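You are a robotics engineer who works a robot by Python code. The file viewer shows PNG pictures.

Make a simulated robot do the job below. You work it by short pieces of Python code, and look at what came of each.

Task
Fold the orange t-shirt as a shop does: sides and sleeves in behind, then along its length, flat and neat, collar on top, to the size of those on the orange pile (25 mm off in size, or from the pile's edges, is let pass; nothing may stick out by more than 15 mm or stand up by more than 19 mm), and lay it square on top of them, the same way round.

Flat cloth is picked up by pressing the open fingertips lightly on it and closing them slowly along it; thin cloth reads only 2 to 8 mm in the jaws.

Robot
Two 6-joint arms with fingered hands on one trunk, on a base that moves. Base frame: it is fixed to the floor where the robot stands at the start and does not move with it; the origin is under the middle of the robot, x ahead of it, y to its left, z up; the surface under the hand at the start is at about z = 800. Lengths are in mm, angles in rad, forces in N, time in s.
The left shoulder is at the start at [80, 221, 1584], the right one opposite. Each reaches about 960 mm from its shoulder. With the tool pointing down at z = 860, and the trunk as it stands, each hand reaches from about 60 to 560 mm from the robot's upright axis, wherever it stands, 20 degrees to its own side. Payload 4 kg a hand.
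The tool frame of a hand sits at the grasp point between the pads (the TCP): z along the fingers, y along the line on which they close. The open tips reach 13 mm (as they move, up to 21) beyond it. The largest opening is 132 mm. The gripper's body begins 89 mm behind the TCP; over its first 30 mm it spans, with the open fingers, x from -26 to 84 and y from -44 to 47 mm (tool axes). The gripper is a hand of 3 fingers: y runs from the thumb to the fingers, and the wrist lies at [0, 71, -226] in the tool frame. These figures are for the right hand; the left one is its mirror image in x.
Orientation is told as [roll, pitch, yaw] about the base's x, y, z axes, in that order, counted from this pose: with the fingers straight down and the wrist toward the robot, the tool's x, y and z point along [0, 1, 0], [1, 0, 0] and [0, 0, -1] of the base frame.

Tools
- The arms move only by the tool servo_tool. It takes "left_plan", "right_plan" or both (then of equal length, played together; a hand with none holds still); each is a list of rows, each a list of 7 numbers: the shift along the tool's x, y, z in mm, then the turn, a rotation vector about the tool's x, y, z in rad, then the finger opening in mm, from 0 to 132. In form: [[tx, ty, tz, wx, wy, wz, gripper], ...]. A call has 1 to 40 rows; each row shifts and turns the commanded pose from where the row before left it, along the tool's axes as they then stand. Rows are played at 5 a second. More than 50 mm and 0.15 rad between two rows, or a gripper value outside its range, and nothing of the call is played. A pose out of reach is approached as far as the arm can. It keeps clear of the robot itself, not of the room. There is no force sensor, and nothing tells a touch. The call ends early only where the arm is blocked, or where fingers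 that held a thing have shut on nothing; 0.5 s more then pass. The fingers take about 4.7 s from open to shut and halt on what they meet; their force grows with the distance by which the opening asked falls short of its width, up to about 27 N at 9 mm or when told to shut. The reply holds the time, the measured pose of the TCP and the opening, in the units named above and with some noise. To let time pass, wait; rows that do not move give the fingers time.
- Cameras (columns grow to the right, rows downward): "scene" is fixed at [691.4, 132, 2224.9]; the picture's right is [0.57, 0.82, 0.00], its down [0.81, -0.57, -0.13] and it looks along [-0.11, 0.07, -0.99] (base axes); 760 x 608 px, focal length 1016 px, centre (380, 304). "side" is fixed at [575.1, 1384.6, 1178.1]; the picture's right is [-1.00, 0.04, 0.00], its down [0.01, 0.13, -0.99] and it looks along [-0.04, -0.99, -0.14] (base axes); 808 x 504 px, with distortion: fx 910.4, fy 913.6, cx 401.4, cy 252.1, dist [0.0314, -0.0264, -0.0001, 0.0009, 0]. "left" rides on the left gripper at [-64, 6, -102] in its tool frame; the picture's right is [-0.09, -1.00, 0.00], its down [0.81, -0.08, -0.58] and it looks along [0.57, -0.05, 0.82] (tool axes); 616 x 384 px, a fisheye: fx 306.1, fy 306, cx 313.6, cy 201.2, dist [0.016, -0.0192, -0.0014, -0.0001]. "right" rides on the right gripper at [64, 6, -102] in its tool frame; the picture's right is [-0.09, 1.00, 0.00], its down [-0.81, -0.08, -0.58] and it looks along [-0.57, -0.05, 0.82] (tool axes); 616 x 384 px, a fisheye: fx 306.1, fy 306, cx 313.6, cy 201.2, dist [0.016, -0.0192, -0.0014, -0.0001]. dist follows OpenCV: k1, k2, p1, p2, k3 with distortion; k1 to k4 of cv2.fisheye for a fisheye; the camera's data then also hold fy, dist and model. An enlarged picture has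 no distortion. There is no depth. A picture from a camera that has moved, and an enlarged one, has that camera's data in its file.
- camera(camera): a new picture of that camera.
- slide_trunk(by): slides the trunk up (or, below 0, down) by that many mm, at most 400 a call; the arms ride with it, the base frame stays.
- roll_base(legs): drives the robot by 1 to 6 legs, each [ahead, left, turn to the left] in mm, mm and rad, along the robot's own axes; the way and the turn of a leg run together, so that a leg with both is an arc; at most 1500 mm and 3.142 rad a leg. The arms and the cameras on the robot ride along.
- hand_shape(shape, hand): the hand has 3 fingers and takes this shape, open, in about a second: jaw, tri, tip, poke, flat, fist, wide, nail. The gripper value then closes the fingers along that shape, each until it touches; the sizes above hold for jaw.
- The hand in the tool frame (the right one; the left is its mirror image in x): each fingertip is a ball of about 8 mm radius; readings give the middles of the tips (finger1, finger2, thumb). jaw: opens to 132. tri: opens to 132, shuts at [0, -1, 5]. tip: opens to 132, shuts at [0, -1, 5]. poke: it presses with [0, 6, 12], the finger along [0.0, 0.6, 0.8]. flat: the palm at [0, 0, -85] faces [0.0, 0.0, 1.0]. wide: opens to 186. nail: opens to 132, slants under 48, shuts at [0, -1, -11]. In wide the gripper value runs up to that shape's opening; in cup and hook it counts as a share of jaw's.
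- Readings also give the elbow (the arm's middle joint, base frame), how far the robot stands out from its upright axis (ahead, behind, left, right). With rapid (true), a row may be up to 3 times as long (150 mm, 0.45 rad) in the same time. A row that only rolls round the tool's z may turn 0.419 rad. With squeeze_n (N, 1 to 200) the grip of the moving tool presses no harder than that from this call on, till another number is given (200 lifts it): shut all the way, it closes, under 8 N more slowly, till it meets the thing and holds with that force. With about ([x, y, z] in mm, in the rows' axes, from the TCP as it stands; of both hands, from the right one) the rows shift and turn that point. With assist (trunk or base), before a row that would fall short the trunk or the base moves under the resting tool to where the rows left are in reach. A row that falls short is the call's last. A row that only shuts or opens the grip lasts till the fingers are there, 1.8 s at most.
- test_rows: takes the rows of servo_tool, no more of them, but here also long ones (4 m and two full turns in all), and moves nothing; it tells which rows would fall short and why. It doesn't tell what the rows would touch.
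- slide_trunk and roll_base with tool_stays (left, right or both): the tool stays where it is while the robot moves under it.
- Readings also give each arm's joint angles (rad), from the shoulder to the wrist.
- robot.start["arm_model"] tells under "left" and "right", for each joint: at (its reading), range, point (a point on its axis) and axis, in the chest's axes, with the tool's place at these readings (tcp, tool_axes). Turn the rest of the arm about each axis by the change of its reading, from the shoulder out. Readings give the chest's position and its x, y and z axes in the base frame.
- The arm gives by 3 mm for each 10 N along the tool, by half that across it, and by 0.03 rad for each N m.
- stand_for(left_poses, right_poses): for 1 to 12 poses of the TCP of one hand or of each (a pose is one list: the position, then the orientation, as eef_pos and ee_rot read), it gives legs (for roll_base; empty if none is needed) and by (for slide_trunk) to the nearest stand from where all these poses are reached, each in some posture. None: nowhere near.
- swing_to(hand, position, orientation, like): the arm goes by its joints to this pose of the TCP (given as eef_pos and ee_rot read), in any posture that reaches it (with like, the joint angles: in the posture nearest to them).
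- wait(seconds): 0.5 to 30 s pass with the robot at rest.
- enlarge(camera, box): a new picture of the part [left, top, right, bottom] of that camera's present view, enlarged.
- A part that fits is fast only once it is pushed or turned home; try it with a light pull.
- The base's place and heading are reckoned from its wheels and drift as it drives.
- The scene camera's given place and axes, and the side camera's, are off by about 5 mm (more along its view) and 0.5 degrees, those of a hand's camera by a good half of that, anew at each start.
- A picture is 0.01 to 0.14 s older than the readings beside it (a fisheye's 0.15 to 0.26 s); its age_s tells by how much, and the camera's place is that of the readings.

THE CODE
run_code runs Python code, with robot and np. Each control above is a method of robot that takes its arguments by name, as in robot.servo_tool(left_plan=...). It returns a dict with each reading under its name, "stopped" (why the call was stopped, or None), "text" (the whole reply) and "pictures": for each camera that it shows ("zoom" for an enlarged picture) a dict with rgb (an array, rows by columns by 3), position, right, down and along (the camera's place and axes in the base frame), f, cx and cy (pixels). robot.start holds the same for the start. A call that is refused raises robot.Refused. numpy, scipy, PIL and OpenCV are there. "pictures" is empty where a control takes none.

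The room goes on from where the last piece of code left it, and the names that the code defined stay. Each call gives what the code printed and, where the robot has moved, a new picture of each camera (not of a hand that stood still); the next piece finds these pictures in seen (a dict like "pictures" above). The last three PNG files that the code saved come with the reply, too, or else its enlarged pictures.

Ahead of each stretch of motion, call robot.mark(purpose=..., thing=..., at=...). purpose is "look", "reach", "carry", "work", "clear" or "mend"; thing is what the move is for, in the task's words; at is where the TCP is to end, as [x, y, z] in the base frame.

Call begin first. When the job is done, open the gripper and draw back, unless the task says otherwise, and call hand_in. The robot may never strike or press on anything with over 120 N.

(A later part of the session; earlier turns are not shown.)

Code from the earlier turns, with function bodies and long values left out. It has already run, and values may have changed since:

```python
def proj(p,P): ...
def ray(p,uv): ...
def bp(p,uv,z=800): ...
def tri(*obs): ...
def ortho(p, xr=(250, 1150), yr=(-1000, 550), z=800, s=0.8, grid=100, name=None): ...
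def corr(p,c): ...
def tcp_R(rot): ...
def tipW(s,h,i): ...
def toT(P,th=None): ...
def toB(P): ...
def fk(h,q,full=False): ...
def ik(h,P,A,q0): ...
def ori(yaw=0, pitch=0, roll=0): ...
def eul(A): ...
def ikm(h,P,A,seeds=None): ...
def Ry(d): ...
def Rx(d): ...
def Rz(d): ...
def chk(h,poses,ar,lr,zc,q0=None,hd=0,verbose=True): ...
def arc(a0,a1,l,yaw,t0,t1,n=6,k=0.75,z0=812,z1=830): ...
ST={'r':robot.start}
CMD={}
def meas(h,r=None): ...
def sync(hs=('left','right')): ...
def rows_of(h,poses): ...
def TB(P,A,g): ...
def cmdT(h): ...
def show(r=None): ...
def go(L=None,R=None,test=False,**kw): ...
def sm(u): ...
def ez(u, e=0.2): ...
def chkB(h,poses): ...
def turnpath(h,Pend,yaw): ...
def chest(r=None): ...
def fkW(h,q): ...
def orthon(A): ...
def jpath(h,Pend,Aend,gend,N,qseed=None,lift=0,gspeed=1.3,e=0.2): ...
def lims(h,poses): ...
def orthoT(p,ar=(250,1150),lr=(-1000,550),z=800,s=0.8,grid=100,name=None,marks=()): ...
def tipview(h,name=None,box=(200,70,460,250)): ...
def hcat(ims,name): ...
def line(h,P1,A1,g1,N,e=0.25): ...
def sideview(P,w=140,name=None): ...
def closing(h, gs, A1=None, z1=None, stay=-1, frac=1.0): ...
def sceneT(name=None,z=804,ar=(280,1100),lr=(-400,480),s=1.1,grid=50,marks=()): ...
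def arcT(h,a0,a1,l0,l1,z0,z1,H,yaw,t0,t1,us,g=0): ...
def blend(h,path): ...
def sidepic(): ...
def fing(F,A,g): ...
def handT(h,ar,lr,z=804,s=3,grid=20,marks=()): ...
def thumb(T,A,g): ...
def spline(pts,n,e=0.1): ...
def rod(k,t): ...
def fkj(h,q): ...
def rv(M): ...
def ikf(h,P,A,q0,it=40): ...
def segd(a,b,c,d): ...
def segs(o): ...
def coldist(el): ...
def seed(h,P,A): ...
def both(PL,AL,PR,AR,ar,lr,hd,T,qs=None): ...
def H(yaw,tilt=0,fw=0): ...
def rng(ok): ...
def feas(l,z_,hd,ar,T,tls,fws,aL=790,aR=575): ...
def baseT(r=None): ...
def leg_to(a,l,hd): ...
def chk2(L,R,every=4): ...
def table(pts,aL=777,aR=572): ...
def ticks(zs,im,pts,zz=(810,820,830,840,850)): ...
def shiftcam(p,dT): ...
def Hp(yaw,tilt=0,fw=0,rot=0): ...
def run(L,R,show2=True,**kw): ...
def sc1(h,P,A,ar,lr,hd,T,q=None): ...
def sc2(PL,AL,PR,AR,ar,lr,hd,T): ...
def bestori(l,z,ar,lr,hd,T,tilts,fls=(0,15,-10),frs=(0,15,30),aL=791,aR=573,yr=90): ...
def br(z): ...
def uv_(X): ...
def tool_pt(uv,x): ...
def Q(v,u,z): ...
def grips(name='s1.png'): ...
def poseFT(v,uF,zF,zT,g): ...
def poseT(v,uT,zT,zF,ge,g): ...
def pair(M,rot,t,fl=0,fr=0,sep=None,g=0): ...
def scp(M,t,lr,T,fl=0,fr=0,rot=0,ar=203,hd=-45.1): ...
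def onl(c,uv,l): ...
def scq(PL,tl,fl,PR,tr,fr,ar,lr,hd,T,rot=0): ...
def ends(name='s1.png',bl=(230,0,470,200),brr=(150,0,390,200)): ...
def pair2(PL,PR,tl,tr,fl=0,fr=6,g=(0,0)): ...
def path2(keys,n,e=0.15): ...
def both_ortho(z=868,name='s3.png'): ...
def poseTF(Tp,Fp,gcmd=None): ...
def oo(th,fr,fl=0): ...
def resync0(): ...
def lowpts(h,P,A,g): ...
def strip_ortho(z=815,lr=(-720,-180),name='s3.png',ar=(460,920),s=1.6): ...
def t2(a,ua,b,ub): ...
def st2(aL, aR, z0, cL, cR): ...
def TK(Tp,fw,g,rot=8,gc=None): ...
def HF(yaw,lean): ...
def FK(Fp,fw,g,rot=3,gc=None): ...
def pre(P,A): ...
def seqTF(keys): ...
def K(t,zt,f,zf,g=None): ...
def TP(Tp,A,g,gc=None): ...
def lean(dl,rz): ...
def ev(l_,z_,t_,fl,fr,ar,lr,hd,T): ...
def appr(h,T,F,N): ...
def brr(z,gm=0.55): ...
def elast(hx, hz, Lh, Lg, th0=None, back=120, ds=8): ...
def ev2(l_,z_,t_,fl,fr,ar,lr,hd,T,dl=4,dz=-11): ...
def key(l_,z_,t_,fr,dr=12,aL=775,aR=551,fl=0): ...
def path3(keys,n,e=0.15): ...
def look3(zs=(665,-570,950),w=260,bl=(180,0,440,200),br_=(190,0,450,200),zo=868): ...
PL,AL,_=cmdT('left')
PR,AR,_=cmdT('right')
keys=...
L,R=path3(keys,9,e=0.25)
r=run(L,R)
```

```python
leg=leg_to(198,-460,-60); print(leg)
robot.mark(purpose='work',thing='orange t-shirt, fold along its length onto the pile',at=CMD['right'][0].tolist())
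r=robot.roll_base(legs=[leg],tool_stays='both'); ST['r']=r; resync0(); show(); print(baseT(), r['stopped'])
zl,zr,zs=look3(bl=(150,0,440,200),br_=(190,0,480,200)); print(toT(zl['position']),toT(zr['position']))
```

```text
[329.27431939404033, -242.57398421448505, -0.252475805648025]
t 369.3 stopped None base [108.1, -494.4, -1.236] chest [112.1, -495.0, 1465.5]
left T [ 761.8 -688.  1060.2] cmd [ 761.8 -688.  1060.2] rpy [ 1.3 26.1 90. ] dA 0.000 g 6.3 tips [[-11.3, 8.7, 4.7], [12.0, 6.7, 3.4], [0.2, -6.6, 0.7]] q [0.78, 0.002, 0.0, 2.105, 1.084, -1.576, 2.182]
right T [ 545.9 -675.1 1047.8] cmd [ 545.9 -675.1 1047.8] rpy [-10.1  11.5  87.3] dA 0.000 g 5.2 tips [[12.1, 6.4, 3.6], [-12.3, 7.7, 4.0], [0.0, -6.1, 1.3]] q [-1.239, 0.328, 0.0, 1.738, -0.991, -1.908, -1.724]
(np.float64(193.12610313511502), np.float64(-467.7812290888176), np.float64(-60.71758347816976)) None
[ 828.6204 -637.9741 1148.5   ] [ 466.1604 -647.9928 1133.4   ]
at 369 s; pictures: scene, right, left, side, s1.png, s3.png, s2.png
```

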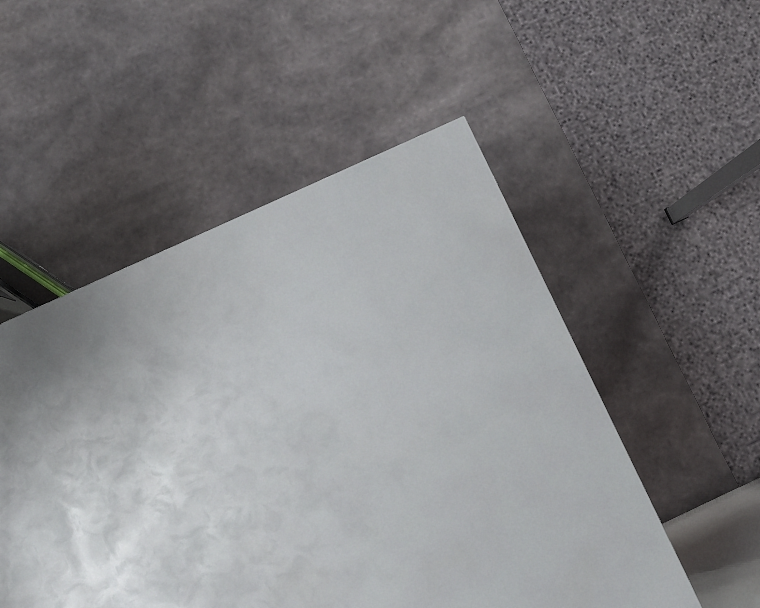

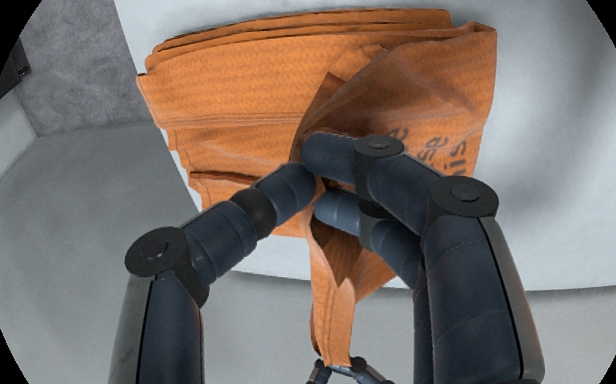

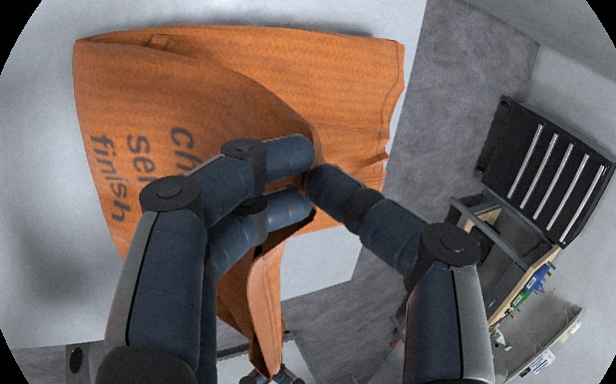

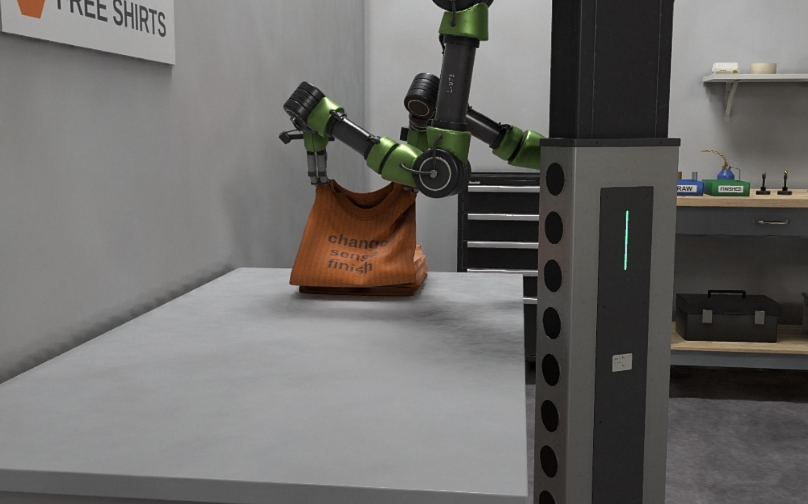

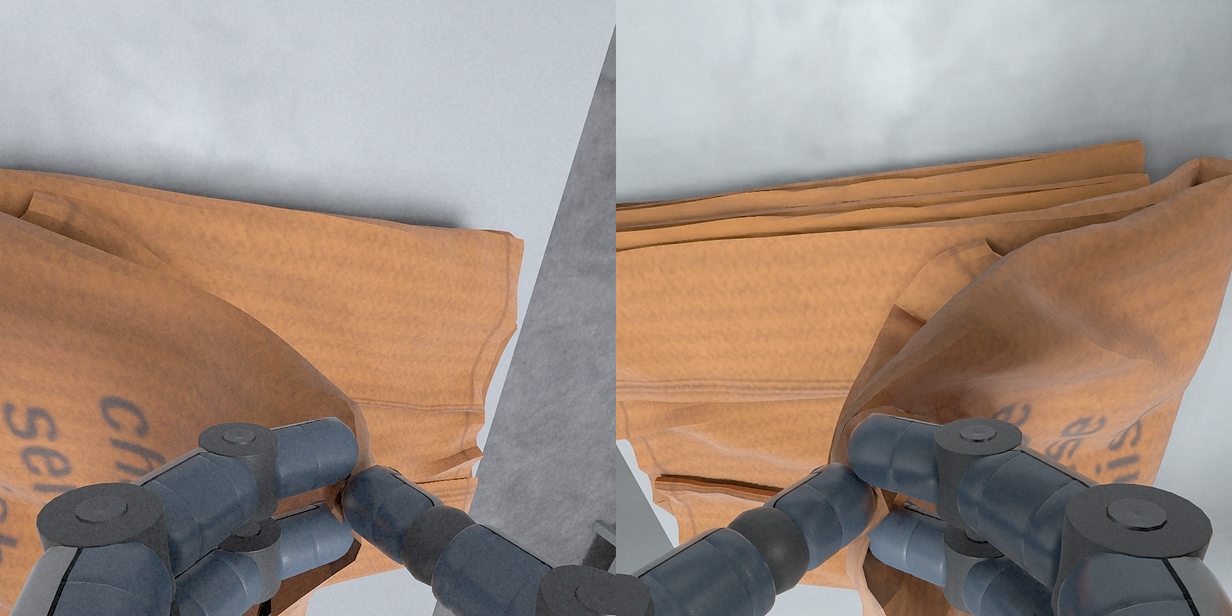

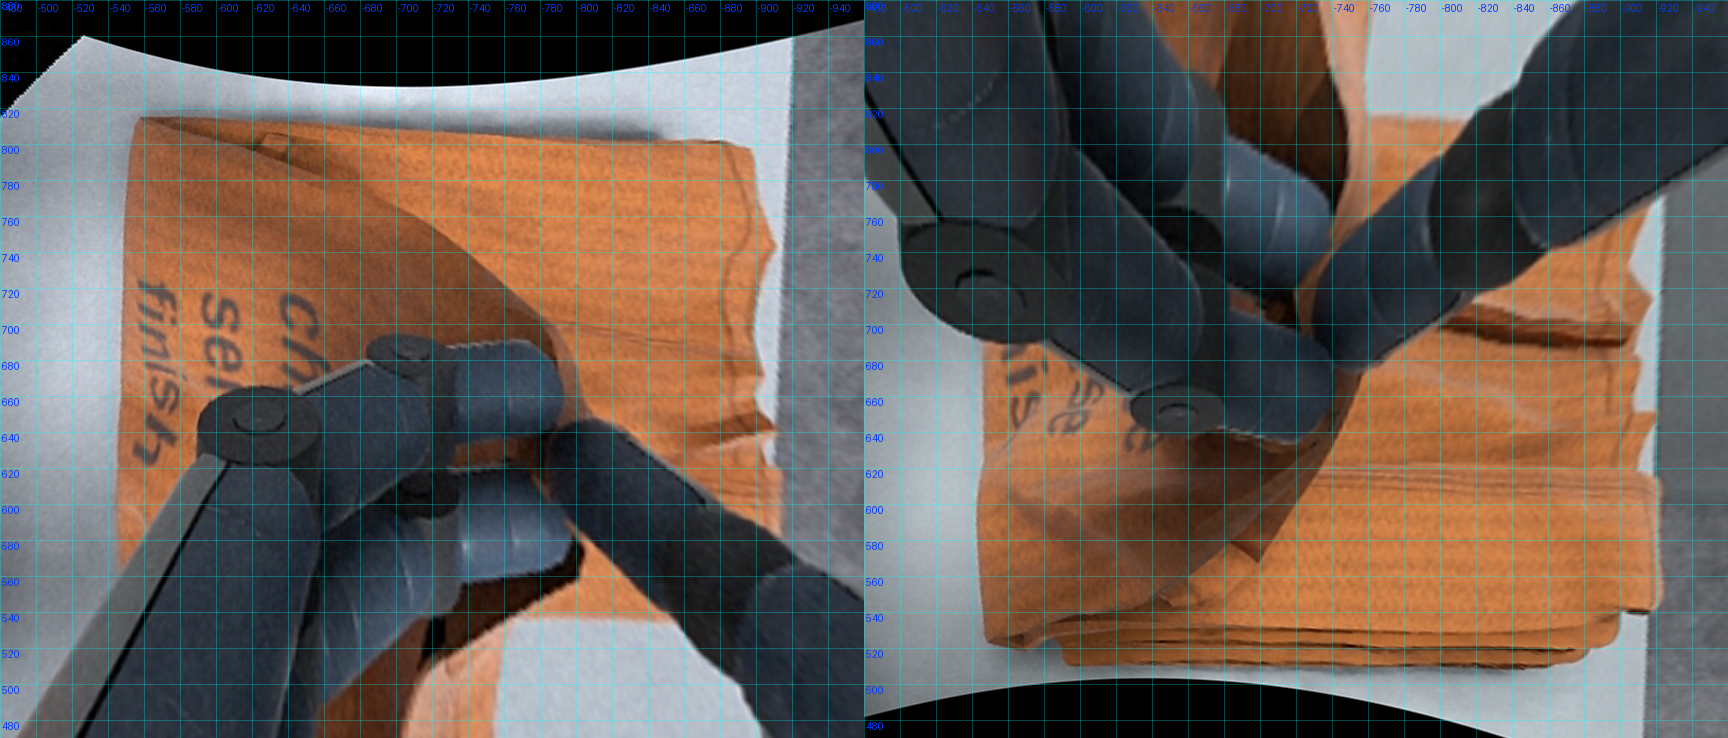

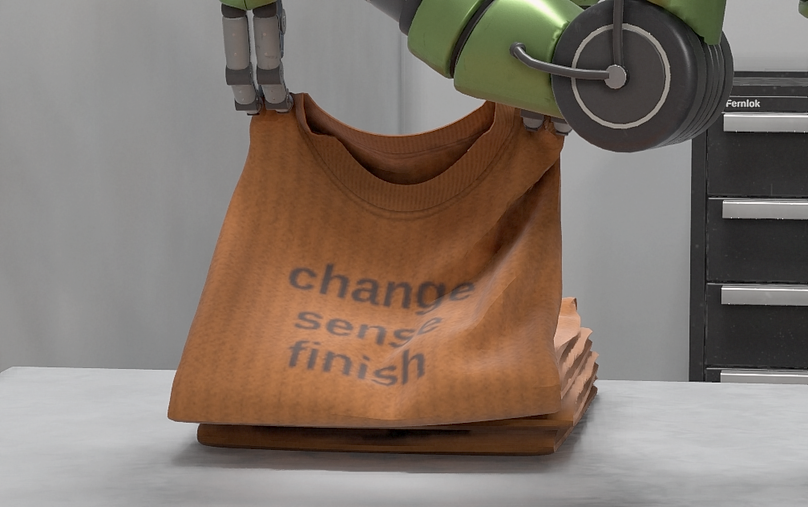

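```python
PL,AL,_=cmdT('left'); PR,AR,_=cmdT('right')
keys=[list(PL)+list(PR)+[26,11.6,-1,10],[764,-731,1033,547,-722,1023,14,2,-1,8],[766,-781,993,548,-774,985,0,-8,0,5],[768,-835,943,548,-829,939,-16,-18,0,2]]
L,R=path3(keys,14,e=0.22)
robot.mark(purpose='work',thing='orange t-shirt, fold along its length onto the pile',at=R[-1][0].tolist())
r=run(L,R)
def look4(zo=875,zs=(665,-700,880),w=190):
    pL,pR=strip_ortho(z=zo,lr=(-990,-510),name='s3.png',ar=(470,870),s=1.8)
    hcat([br(pL),br(pR)],'s1.png')
    z,im=sideview(zs,w=w); brr(z,0.8).save('s2.png'); print(toT(pL['position']).round(),toT(pR['position']).round()); return pL,pR,z
if r: pL,pR,zs=look4()
```

```text
0 sc -0.5 dd 138 cd 185 [ 762. -690. 1059.] [ 0.77  0.01  0.    2.09  1.06 -1.57  2.18] [ 546. -678. 1047.] [-1.23  0.33  0.    1.72 -0.97 -1.89 -1.73]
1 sc -0.1 dd 148 cd 189 [ 762. -698. 1055.] [ 0.74  0.02  0.    2.08  1.01 -1.56  2.2 ] [ 546. -686. 1043.] [-1.2   0.33  0.    1.73 -0.93 -1.88 -1.74]
7 sc 1.1 dd 179 cd 235 [ 766. -778.  995.] [ 0.38  0.21  0.    1.8   0.53 -1.53  2.36] [ 548. -771.  987.] [-0.89  0.35  0.    1.6  -0.55 -1.73 -1.87]
13 sc 1.0 dd 176 cd 278 [ 768. -835.  943.] [ 0.2   0.42  0.    1.38  0.27 -1.48  2.45] [ 548. -829.  939.] [-0.7   0.43  0.    1.34 -0.35 -1.6  -1.96]
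worst -0.5 [(np.float64(17.3), np.float64(0.07), 'zmin', np.float64(943.0)), (np.float64(17.8), np.float64(0.057), 'zmin', np.float64(939.0))]
t 373.3 stopped None base [108.1, -494.3, -1.236] chest [112.2, -497.2, 1465.5]
left T [ 767.2 -836.8  942.6] cmd [ 768. -835.  943.] rpy [ -0.  -15.9  90.1] dA 0.002 g 6.7 tips [[-11.3, 8.7, 4.7], [12.0, 6.7, 3.4], [0.2, -6.6, 0.7]] q [0.188, 0.405, 0.0, 1.407, 0.267, -1.482, 2.461]
right T [ 548.  -828.6  938.4] cmd [ 548. -829.  939.] rpy [ -2.3 -17.8  90.6] dA 0.005 g 4.8 tips [[12.1, 6.4, 3.6], [-12.3, 7.7, 4.0], [-0.4, -6.5, 1.2]] q [-0.703, 0.414, 0.0, 1.379, -0.349, -1.613, -1.962]
[ 832. -858. 1043.] [ 480. -854. 1034.]
at 373 s; pictures: scene, right, left, side, s3.png, s1.png, s2.png
```

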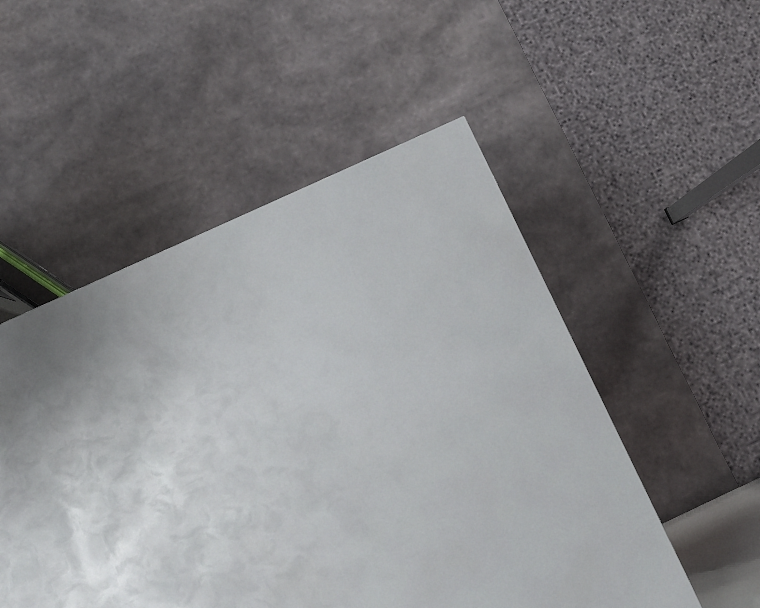

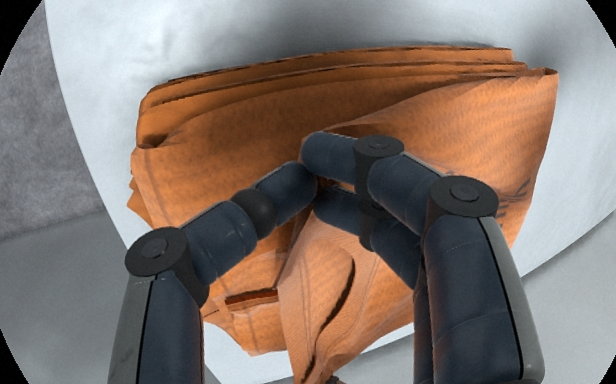

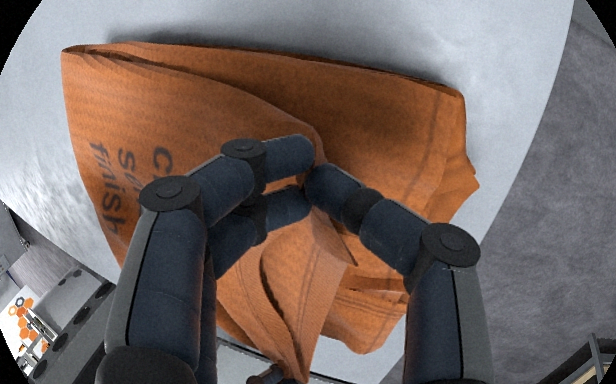

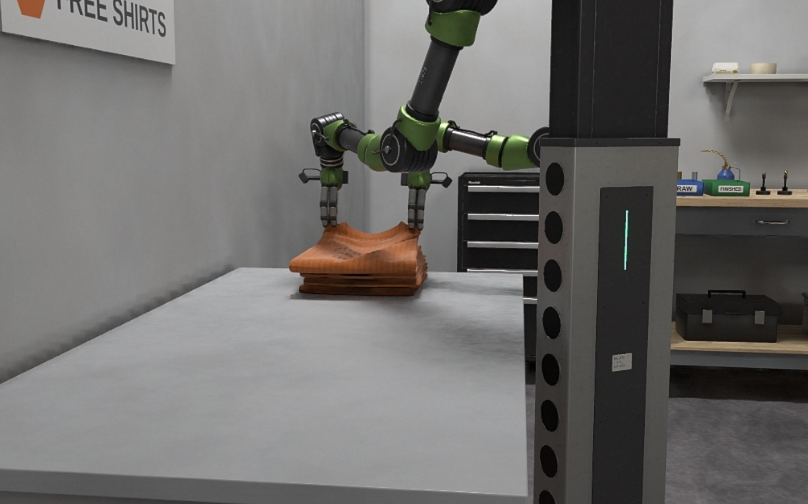

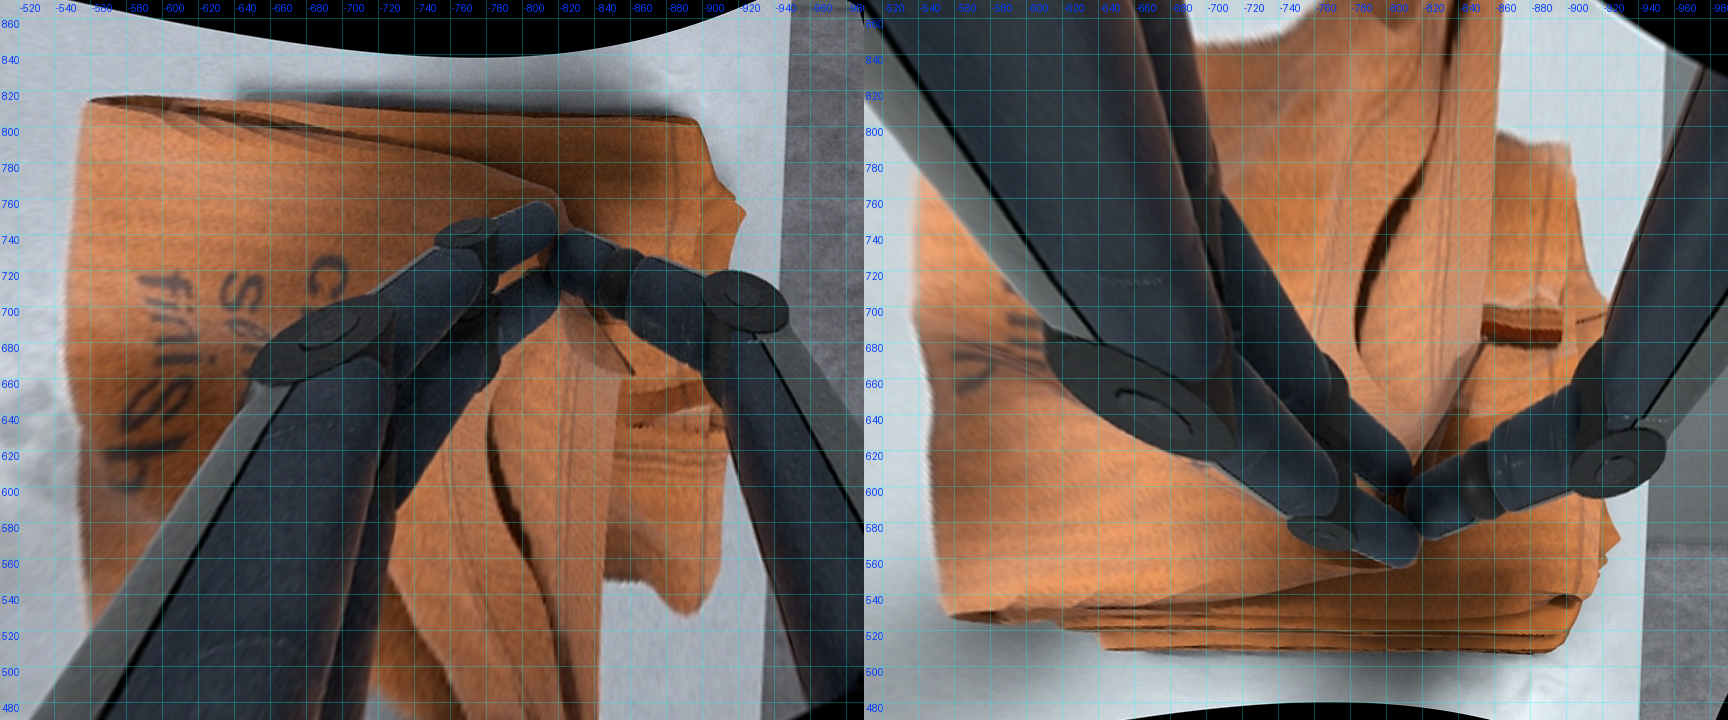

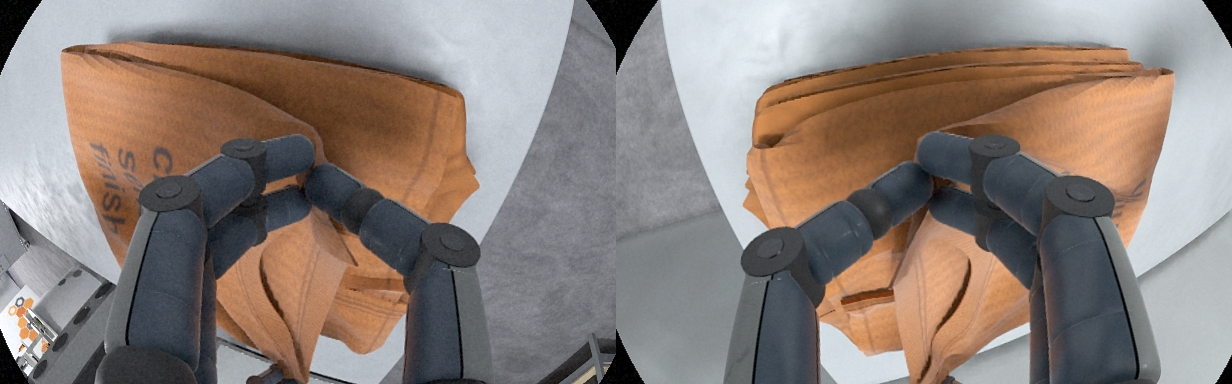

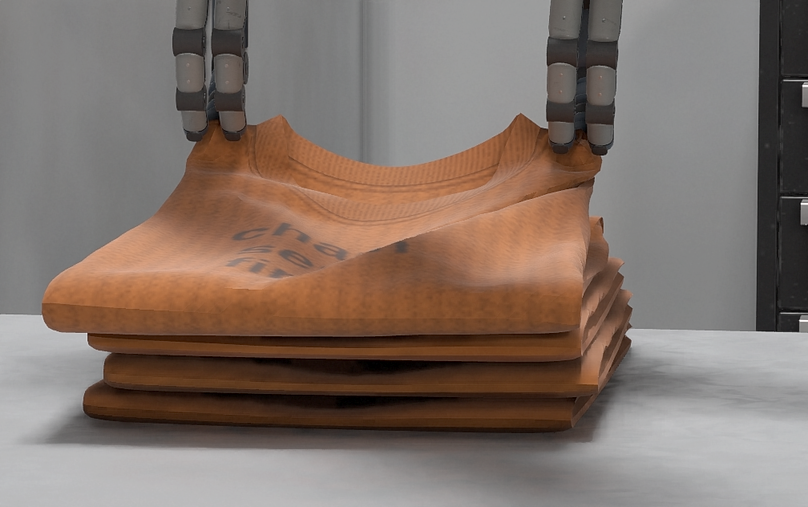

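```python
zl=robot.enlarge(camera='left',box=[45,10,165,110])['pictures']['zoom']; zr=robot.enlarge(camera='right',box=[455,25,575,125])['pictures']['zoom']
hcat([brr(zl,0.65),brr(zr,0.65)],'s1.png')
zs,im=sideview((530,-570,850),w=135); z2,im2=sideview((800,-570,850),w=135); hcat([brr(z2,0.7),brr(zs,0.7)],'s2.png')
```

```text
at 373 s; pictures: s1.png, s2.png
```

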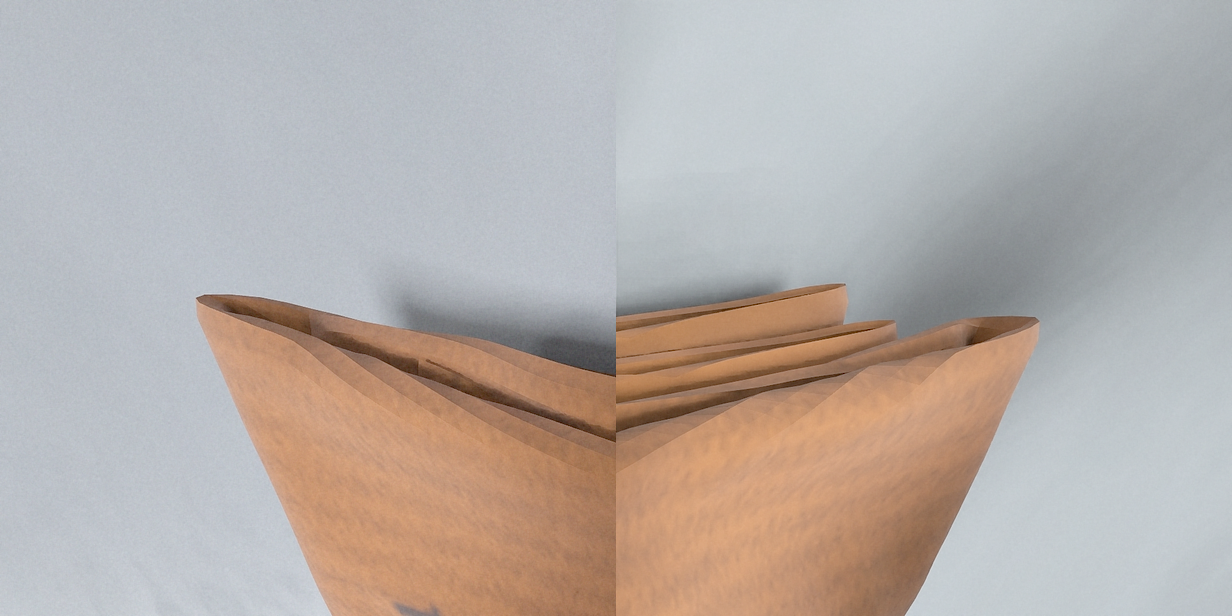

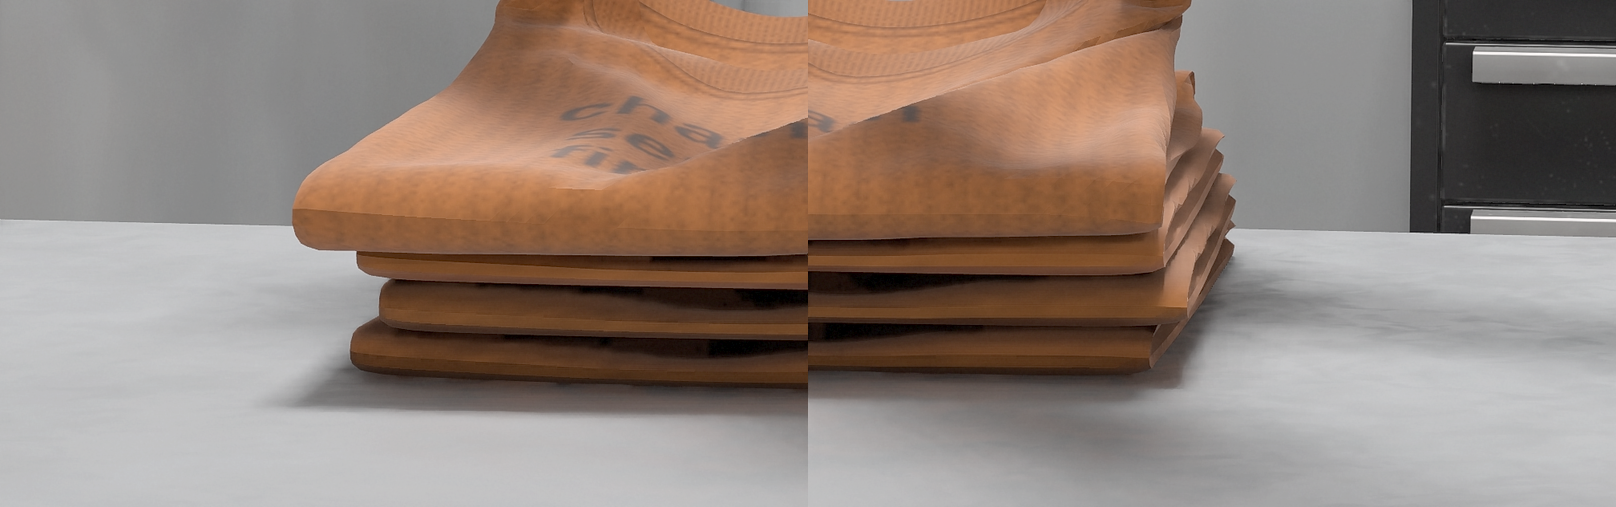

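```python
def zrow(c,uv,l): return onl(c,uv,l)
print('side: lowest',onl(zs,(1150-808,360),-575),'2nd',onl(zs,(1185-808,313),-575),'top',onl(zs,(1163-808,258),-575),'mine',onl(zs,(1160-808,205),-540),'table',onl(zs,(1140-808,376),-580),'mine top',onl(zs,(1120-808,165),-560),'far',onl(z2,(293,215),-540))
for z_ in (808,812,816): print('lowest',toT(bp(zr,(845-616,288),z_)).round(1))
for z_ in (826,830,834): print('2nd',toT(bp(zr,(894-616,323),z_)).round(1))
for z_ in (862,868,874): print('mine',toT(bp(zr,(1038-616,322),z_)).round(1),toT(bp(zl,(198,300),z_)).round(1))
```

```text
side: lowest [ 554.3 -575.   807.3] 2nd [ 541.  -575.   825.8] top [ 549.5 -575.   846.9] mine [ 546.9 -540.   872.5] table [ 558.7 -580.   800.1] mine top [ 564.4 -560.   884.5] far [ 835.9 -540.   868.7]
lowest [ 523.5 -552.7  808. ]
lowest [ 522.7 -558.   812. ]
lowest [ 521.9 -563.3  816. ]
2nd [ 534.2 -545.6  826. ]
2nd [ 533.2 -551.5  830. ]
2nd [ 532.2 -557.5  834. ]
mine [ 532.4 -531.9  862. ] [ 812.5 -537.   862. ]
mine [ 530.5 -543.1  868. ] [ 813.2 -547.7  868. ]
mine [ 528.7 -554.3  874. ] [ 813.8 -558.3  874. ]
at 373 s; pictures: none, as the robot has not moved
```

```python
ar,lr,hd=baseT()
for t_ in (-18,-22,-26,-30): print(t_,np.round(scq((774,-906,895),t_,0,(551,-904,895),t_,0,ar,lr,hd,1465)[1:],1),np.round(scq((774,-906,895),t_,6,(551,-904,895),t_,0,ar,lr,hd,1465)[1:],1),np.round(scq((774,-935,900),t_,6,(551,-934,900),t_,0,ar,lr,hd,1465)[1:],1))
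PL,AL,_=cmdT('left'); PR,AR,_=cmdT('right')
keys=[list(PL)+list(PR)+[-16,-18,0,2],[771,-868,930,550,-864,928,-19,-22,0,0],[773,-890,916,551,-887,915,-21,-25,0,0],[774,-901,904,551,-899,904,-22,-27,0,0]]
L,R=path3(keys,10,e=0.25)
robot.mark(purpose='work',thing='orange t-shirt, fold along its length onto the pile',at=R[-1][0].tolist())
r=run(L,R)
if r: pL,pR,zs=look4()
```

```text
-18 [  5.4   6.1 180.1] [  5.1   6.1 164.2] [  4.9   6.5 168.6]
-22 [  5.1   6.1 183.1] [  4.8   6.1 166.8] [  4.3   6.1 170.5]
-26 [  3.6   6.1 186.6] [  4.5   6.1 169.1] [  2.2   5.3 173.2]
-30 [  0.7   5.5 192.7] [  3.2   5.5 171.7] [-9.   4.3  0. ]
7 sc 1.6 dd 191 cd 338 [ 774. -896.  911.] [ 0.12  0.64  0.    0.91  0.19 -1.29  2.49] [ 551. -893.  910.] [-0.56  0.6   0.    0.97 -0.21 -1.46 -2.06]
9 sc 1.8 dd 194 cd 345 [ 774. -901.  904.] [ 0.11  0.68  0.    0.83  0.19 -1.26  2.49] [ 551. -899.  904.] [-0.54  0.62  0.    0.92 -0.2  -1.43 -2.07]
worst 1.03 [(np.float64(10.5), np.float64(0.015), 'zmin', np.float64(904.0)), (np.float64(10.7), np.float64(0.023), 'zmin', np.float64(904.0))]
t 375.6 stopped None base [108.1, -494.3, -1.236] chest [112.3, -498.2, 1465.5]
left T [ 773.7 -902.8  903.6] cmd [ 774. -901.  904.] rpy [ -0.1 -21.8  90.3] dA 0.006 g 6.7 tips [[-11.3, 8.7, 4.7], [12.0, 6.7, 3.4], [0.2, -6.6, 0.7]] q [0.099, 0.654, 0.0, 0.885, 0.187, -1.276, 2.501]
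right T [ 551.6 -898.9  903.5] cmd [ 551. -899.  904.] rpy [ -0.2 -26.9  90. ] dA 0.004 g 4.8 tips [[12.1, 6.4, 3.6], [-12.3, 7.7, 4.0], [-0.4, -6.5, 1.2]] q [-0.538, 0.595, 0.0, 0.976, -0.199, -1.454, -2.075]
[ 838. -934. 1001.] [ 487. -939.  996.]
at 376 s; pictures: scene, right, left, side, s3.png, s1.png, s2.png
```

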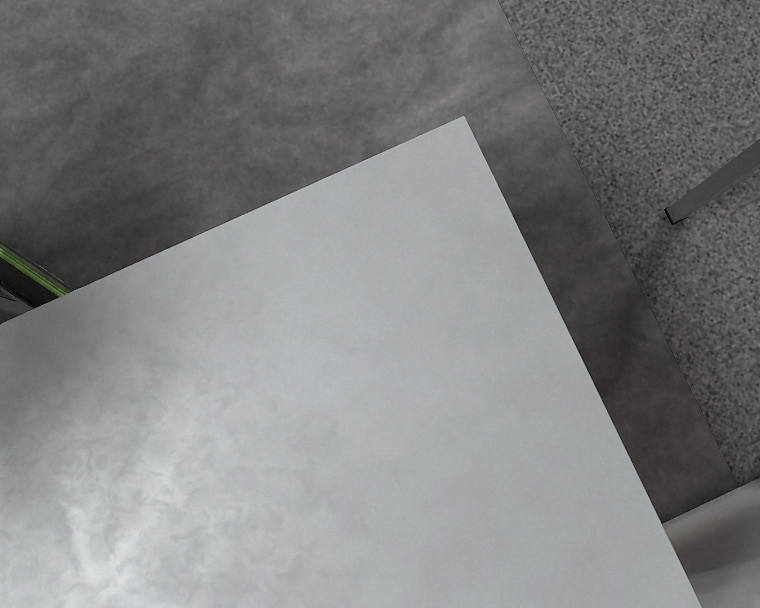

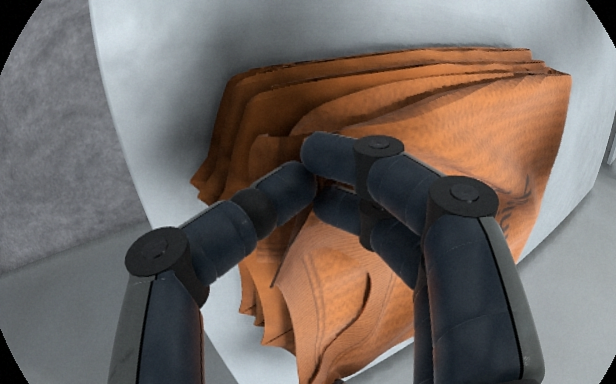

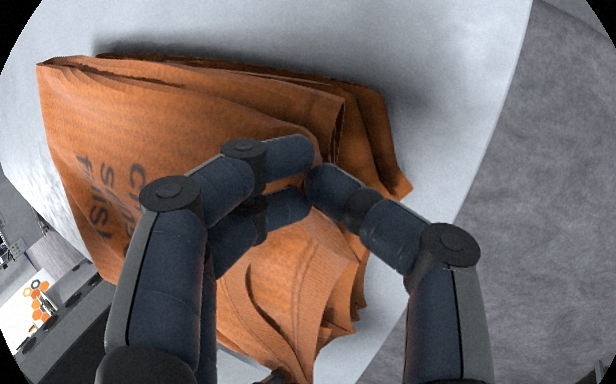

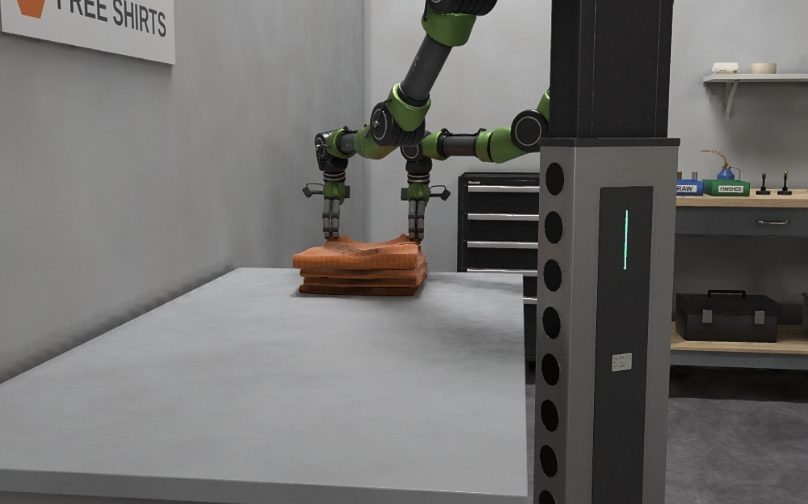

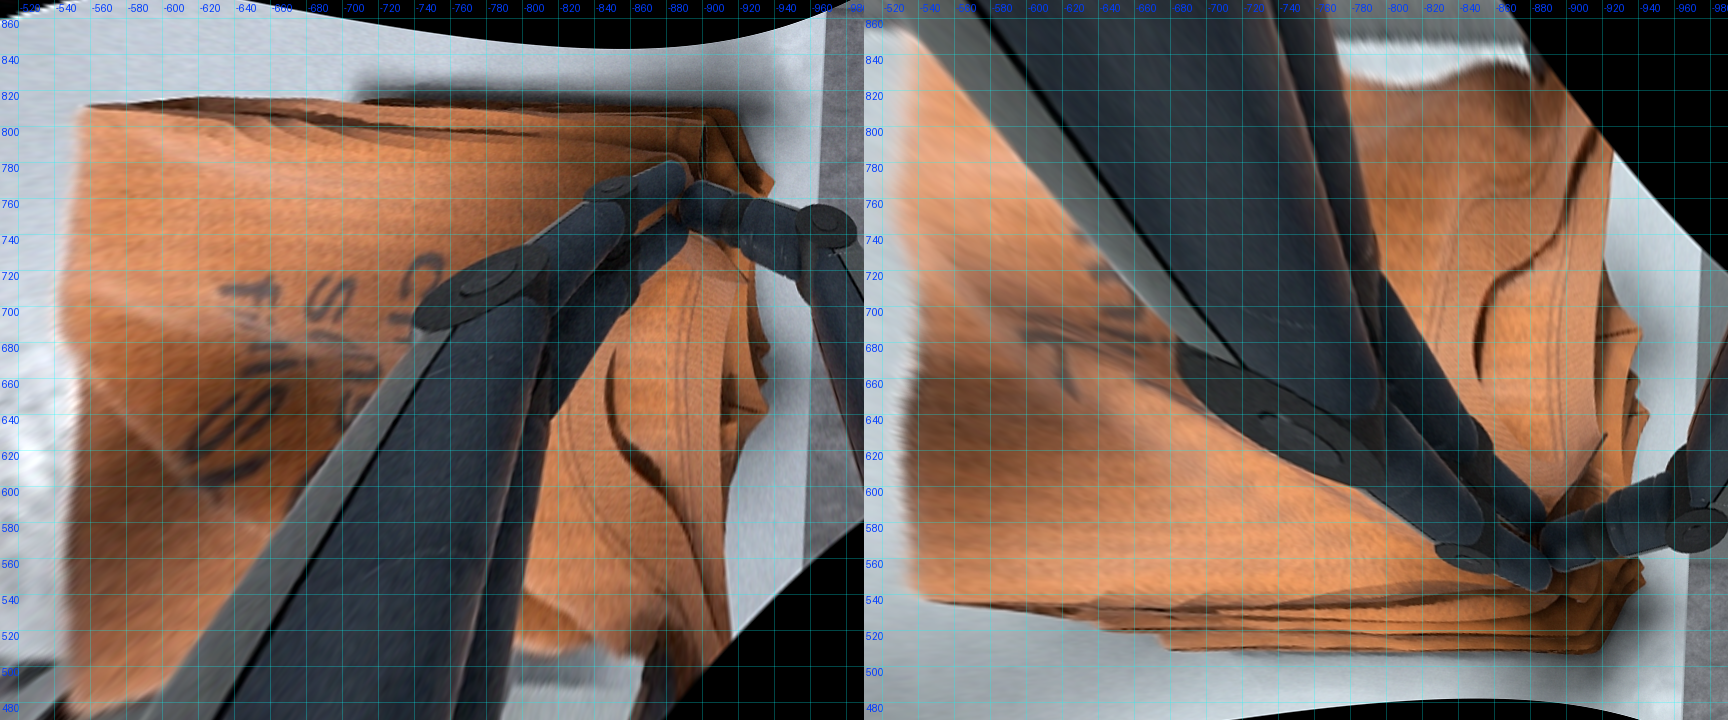

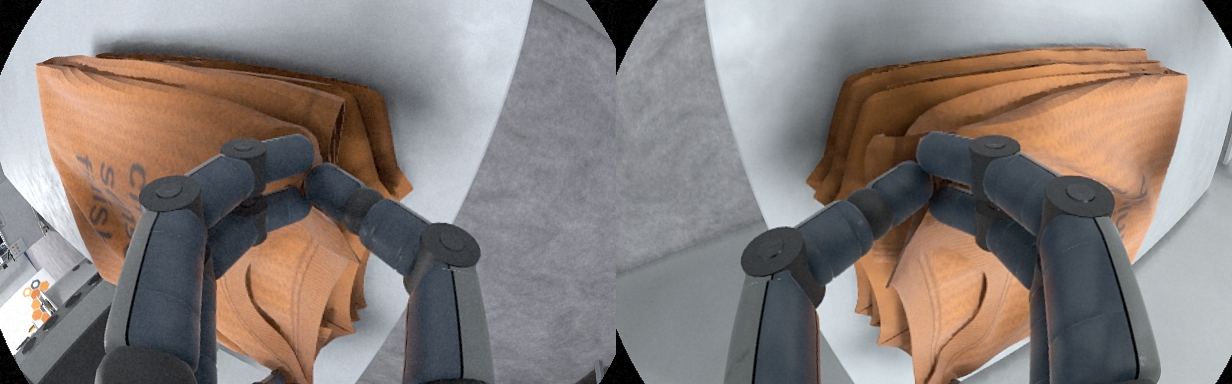

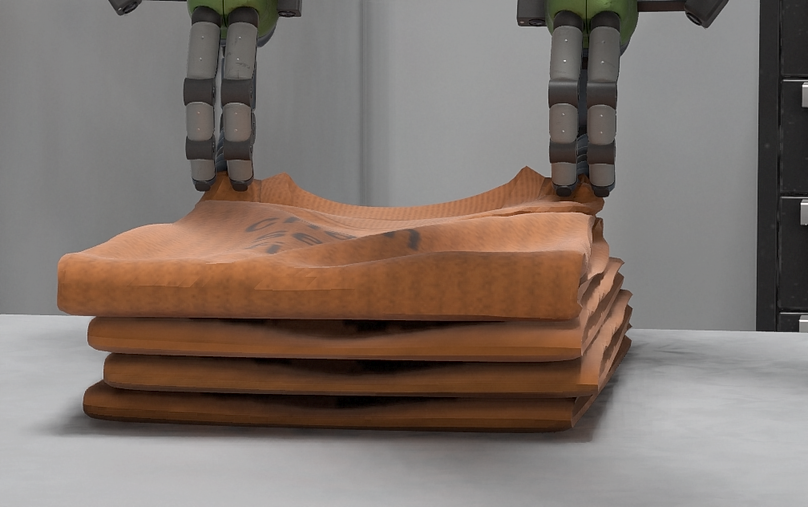

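```python
def rel(h,t0,dz):
    P,A,_=cmdT(h); F0=P+A@np.array([0,9,5]); o=[]
    for dl,dz_,t_,g,gc in ((-1,-4,0,2,0),(-2,-dz,0,2,0),(-2,-dz,1,8,None),(-2,-dz,3,14,None),(-2,-dz+1,5,20,None),(-2,-dz+2,7,26,None),(-2,-dz+3,8,32,None),(-2,-dz+3,8,32,None)):
        A_=H(90,t0+t_,0); o.append(TB(fing(F0+[0,dl,dz_],A_,g),A_,g if gc is None else gc))
        print(h,(F0+[0,dl,dz_]).round(),(toT(o[-1][0])+A_@np.array([0,-(g/2+9),4])).round())
    return o
L=rel('left',-22,7); R=rel('right',-27,6)
robot.mark(purpose='clear',thing='orange t-shirt, both shoulders',at=R[-1][0].tolist())
r=run(L,R,show2=False)
if r:
    zl=robot.enlarge(camera='left',box=[200,60,420,280])['pictures']['zoom']; zr=robot.enlarge(camera='right',box=[200,60,420,280])['pictures']['zoom']
    hcat([brr(zl,0.6),brr(zr,0.6)],'s1.png'); z,im=sideview((690,-700,880),w=175); brr(z,0.8).save('s2.png')
```

```text
left [ 774. -892.  899.] [ 774. -910.  893.]
left [ 774. -893.  896.] [ 774. -911.  890.]
left [ 774. -893.  896.] [ 774. -916.  888.]
left [ 774. -893.  896.] [ 774. -922.  887.]
left [ 774. -893.  897.] [ 774. -928.  887.]
left [ 774. -893.  898.] [ 774. -935.  888.]
left [ 774. -893.  899.] [ 774. -941.  888.]
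left [ 774. -893.  899.] [ 774. -941.  888.]
right [ 551. -890.  900.] [ 551. -907.  892.]
right [ 551. -891.  898.] [ 551. -908.  890.]
right [ 551. -891.  898.] [ 551. -914.  888.]
right [ 551. -891.  898.] [ 551. -919.  886.]
right [ 551. -891.  899.] [ 551. -925.  886.]
right [ 551. -891.  900.] [ 551. -931.  886.]
right [ 551. -891.  901.] [ 551. -937.  886.]
right [ 551. -891.  901.] [ 551. -937.  886.]
t 378.5 stopped None base [108.1, -494.3, -1.236] chest [112.3, -498.2, 1465.5]
left T [ 773.6 -919.6  897.6] cmd [ 774.  -917.3  897.8] rpy [ -0.2 -14.1  90.1] dA 0.003 g 31.1 tips [[-12.8, 23.4, 4.4], [12.3, 24.2, 5.2], [-0.3, -25.5, 3.6]] q [0.113, 0.607, 0.0, 0.949, 0.276, -1.19, 2.457]
right T [ 551.  -915.5  897.4] cmd [ 551.  -915.   897.5] rpy [ -0.3 -19.1  90. ] dA 0.005 g 32.2 tips [[12.0, 24.4, 4.7], [-12.2, 22.7, 5.3], [1.1, -25.2, 4.4]] q [-0.56, 0.565, 0.0, 1.019, -0.323, -1.405, -2.039]
at 379 s; pictures: scene, right, left, side, s1.png, s2.png
```

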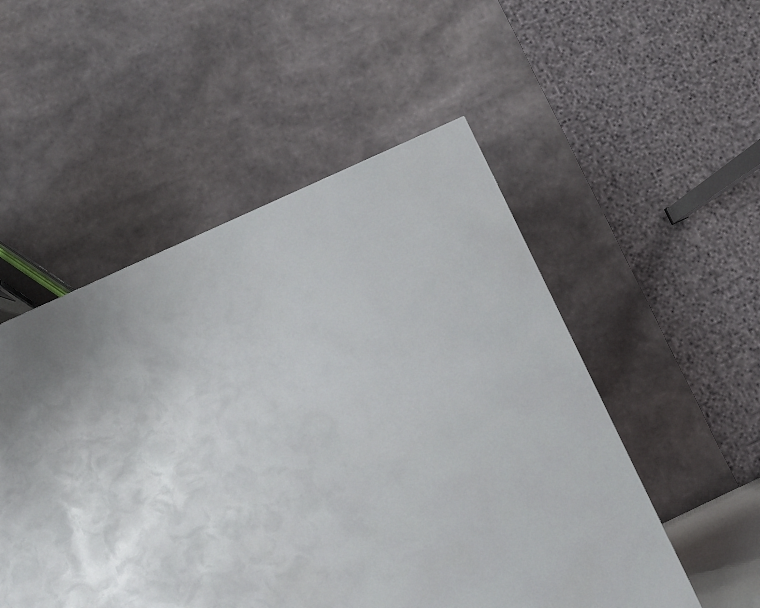

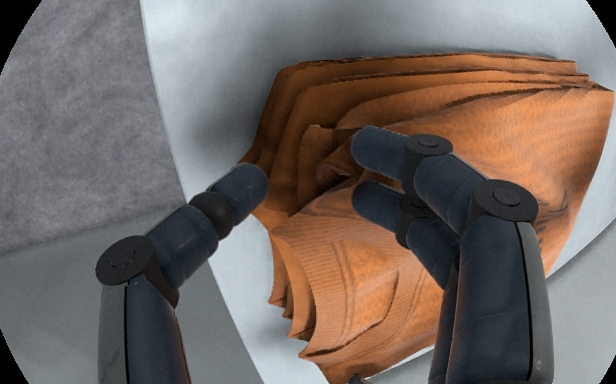

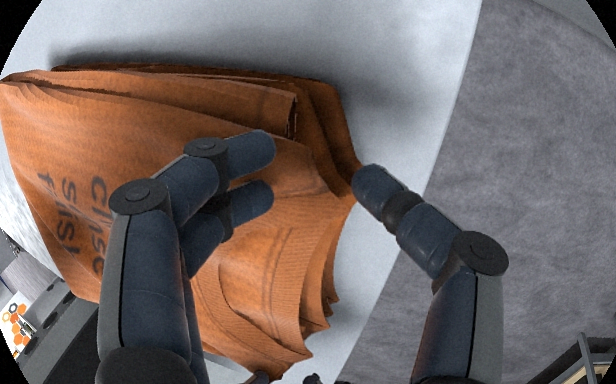

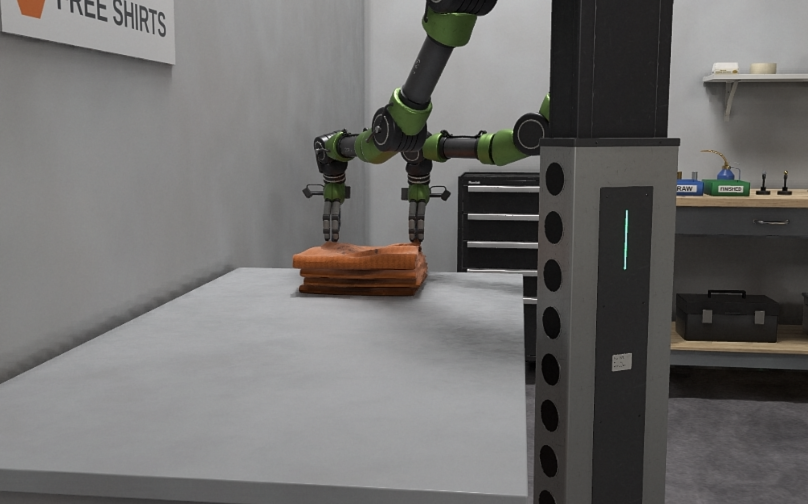

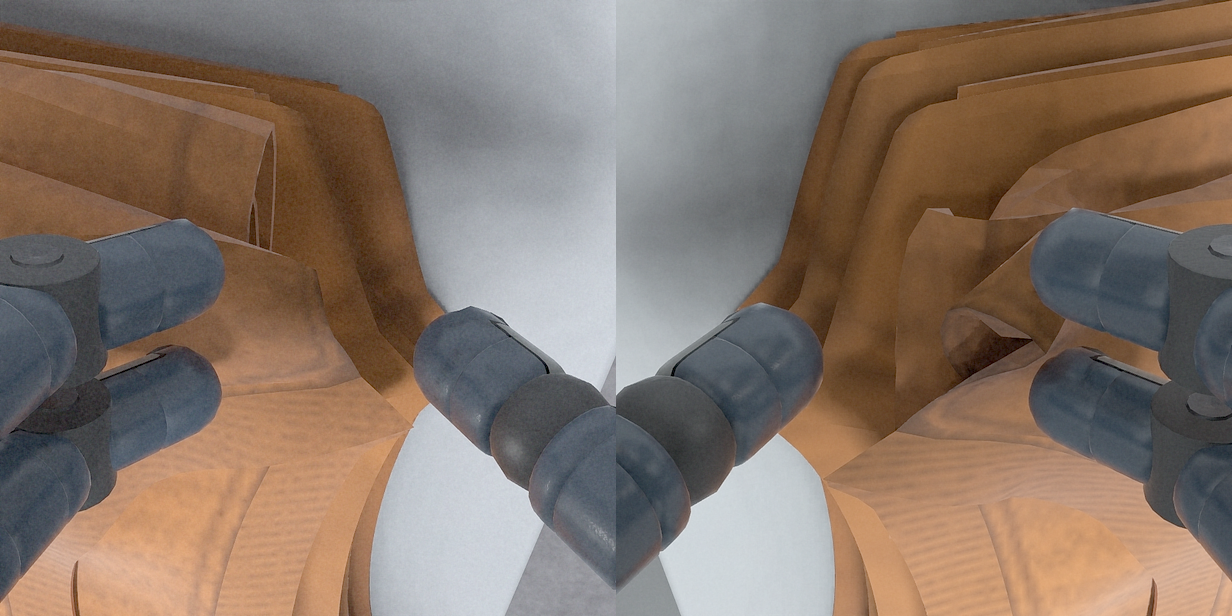

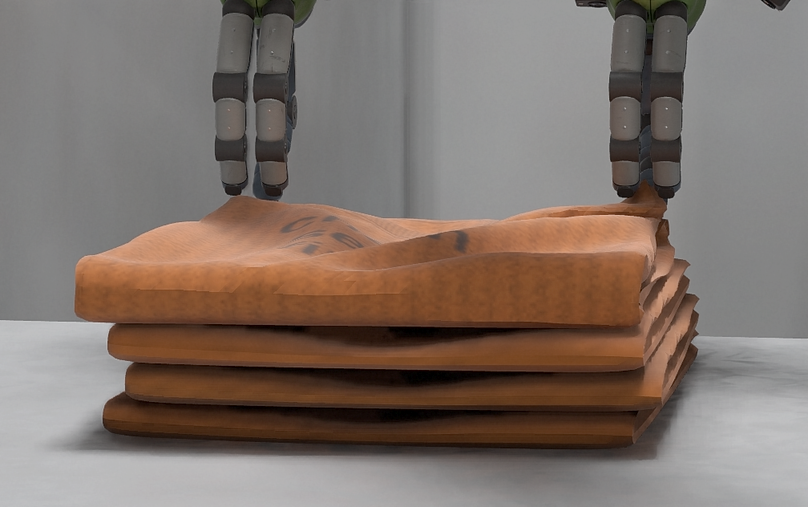

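```python
zr=robot.enlarge(camera='right',box=[280,115,385,220])['pictures']['zoom']; zl=robot.enlarge(camera='left',box=[215,300,335,384])['pictures']['zoom']
hcat([brr(zr,0.5),brr(zl,0.6)],'s1.png'); z,im=sideview((575,-850,890),w=135); brr(z,0.7).save('s2.png')
```

```text
at 379 s; pictures: s1.png, s2.png
```

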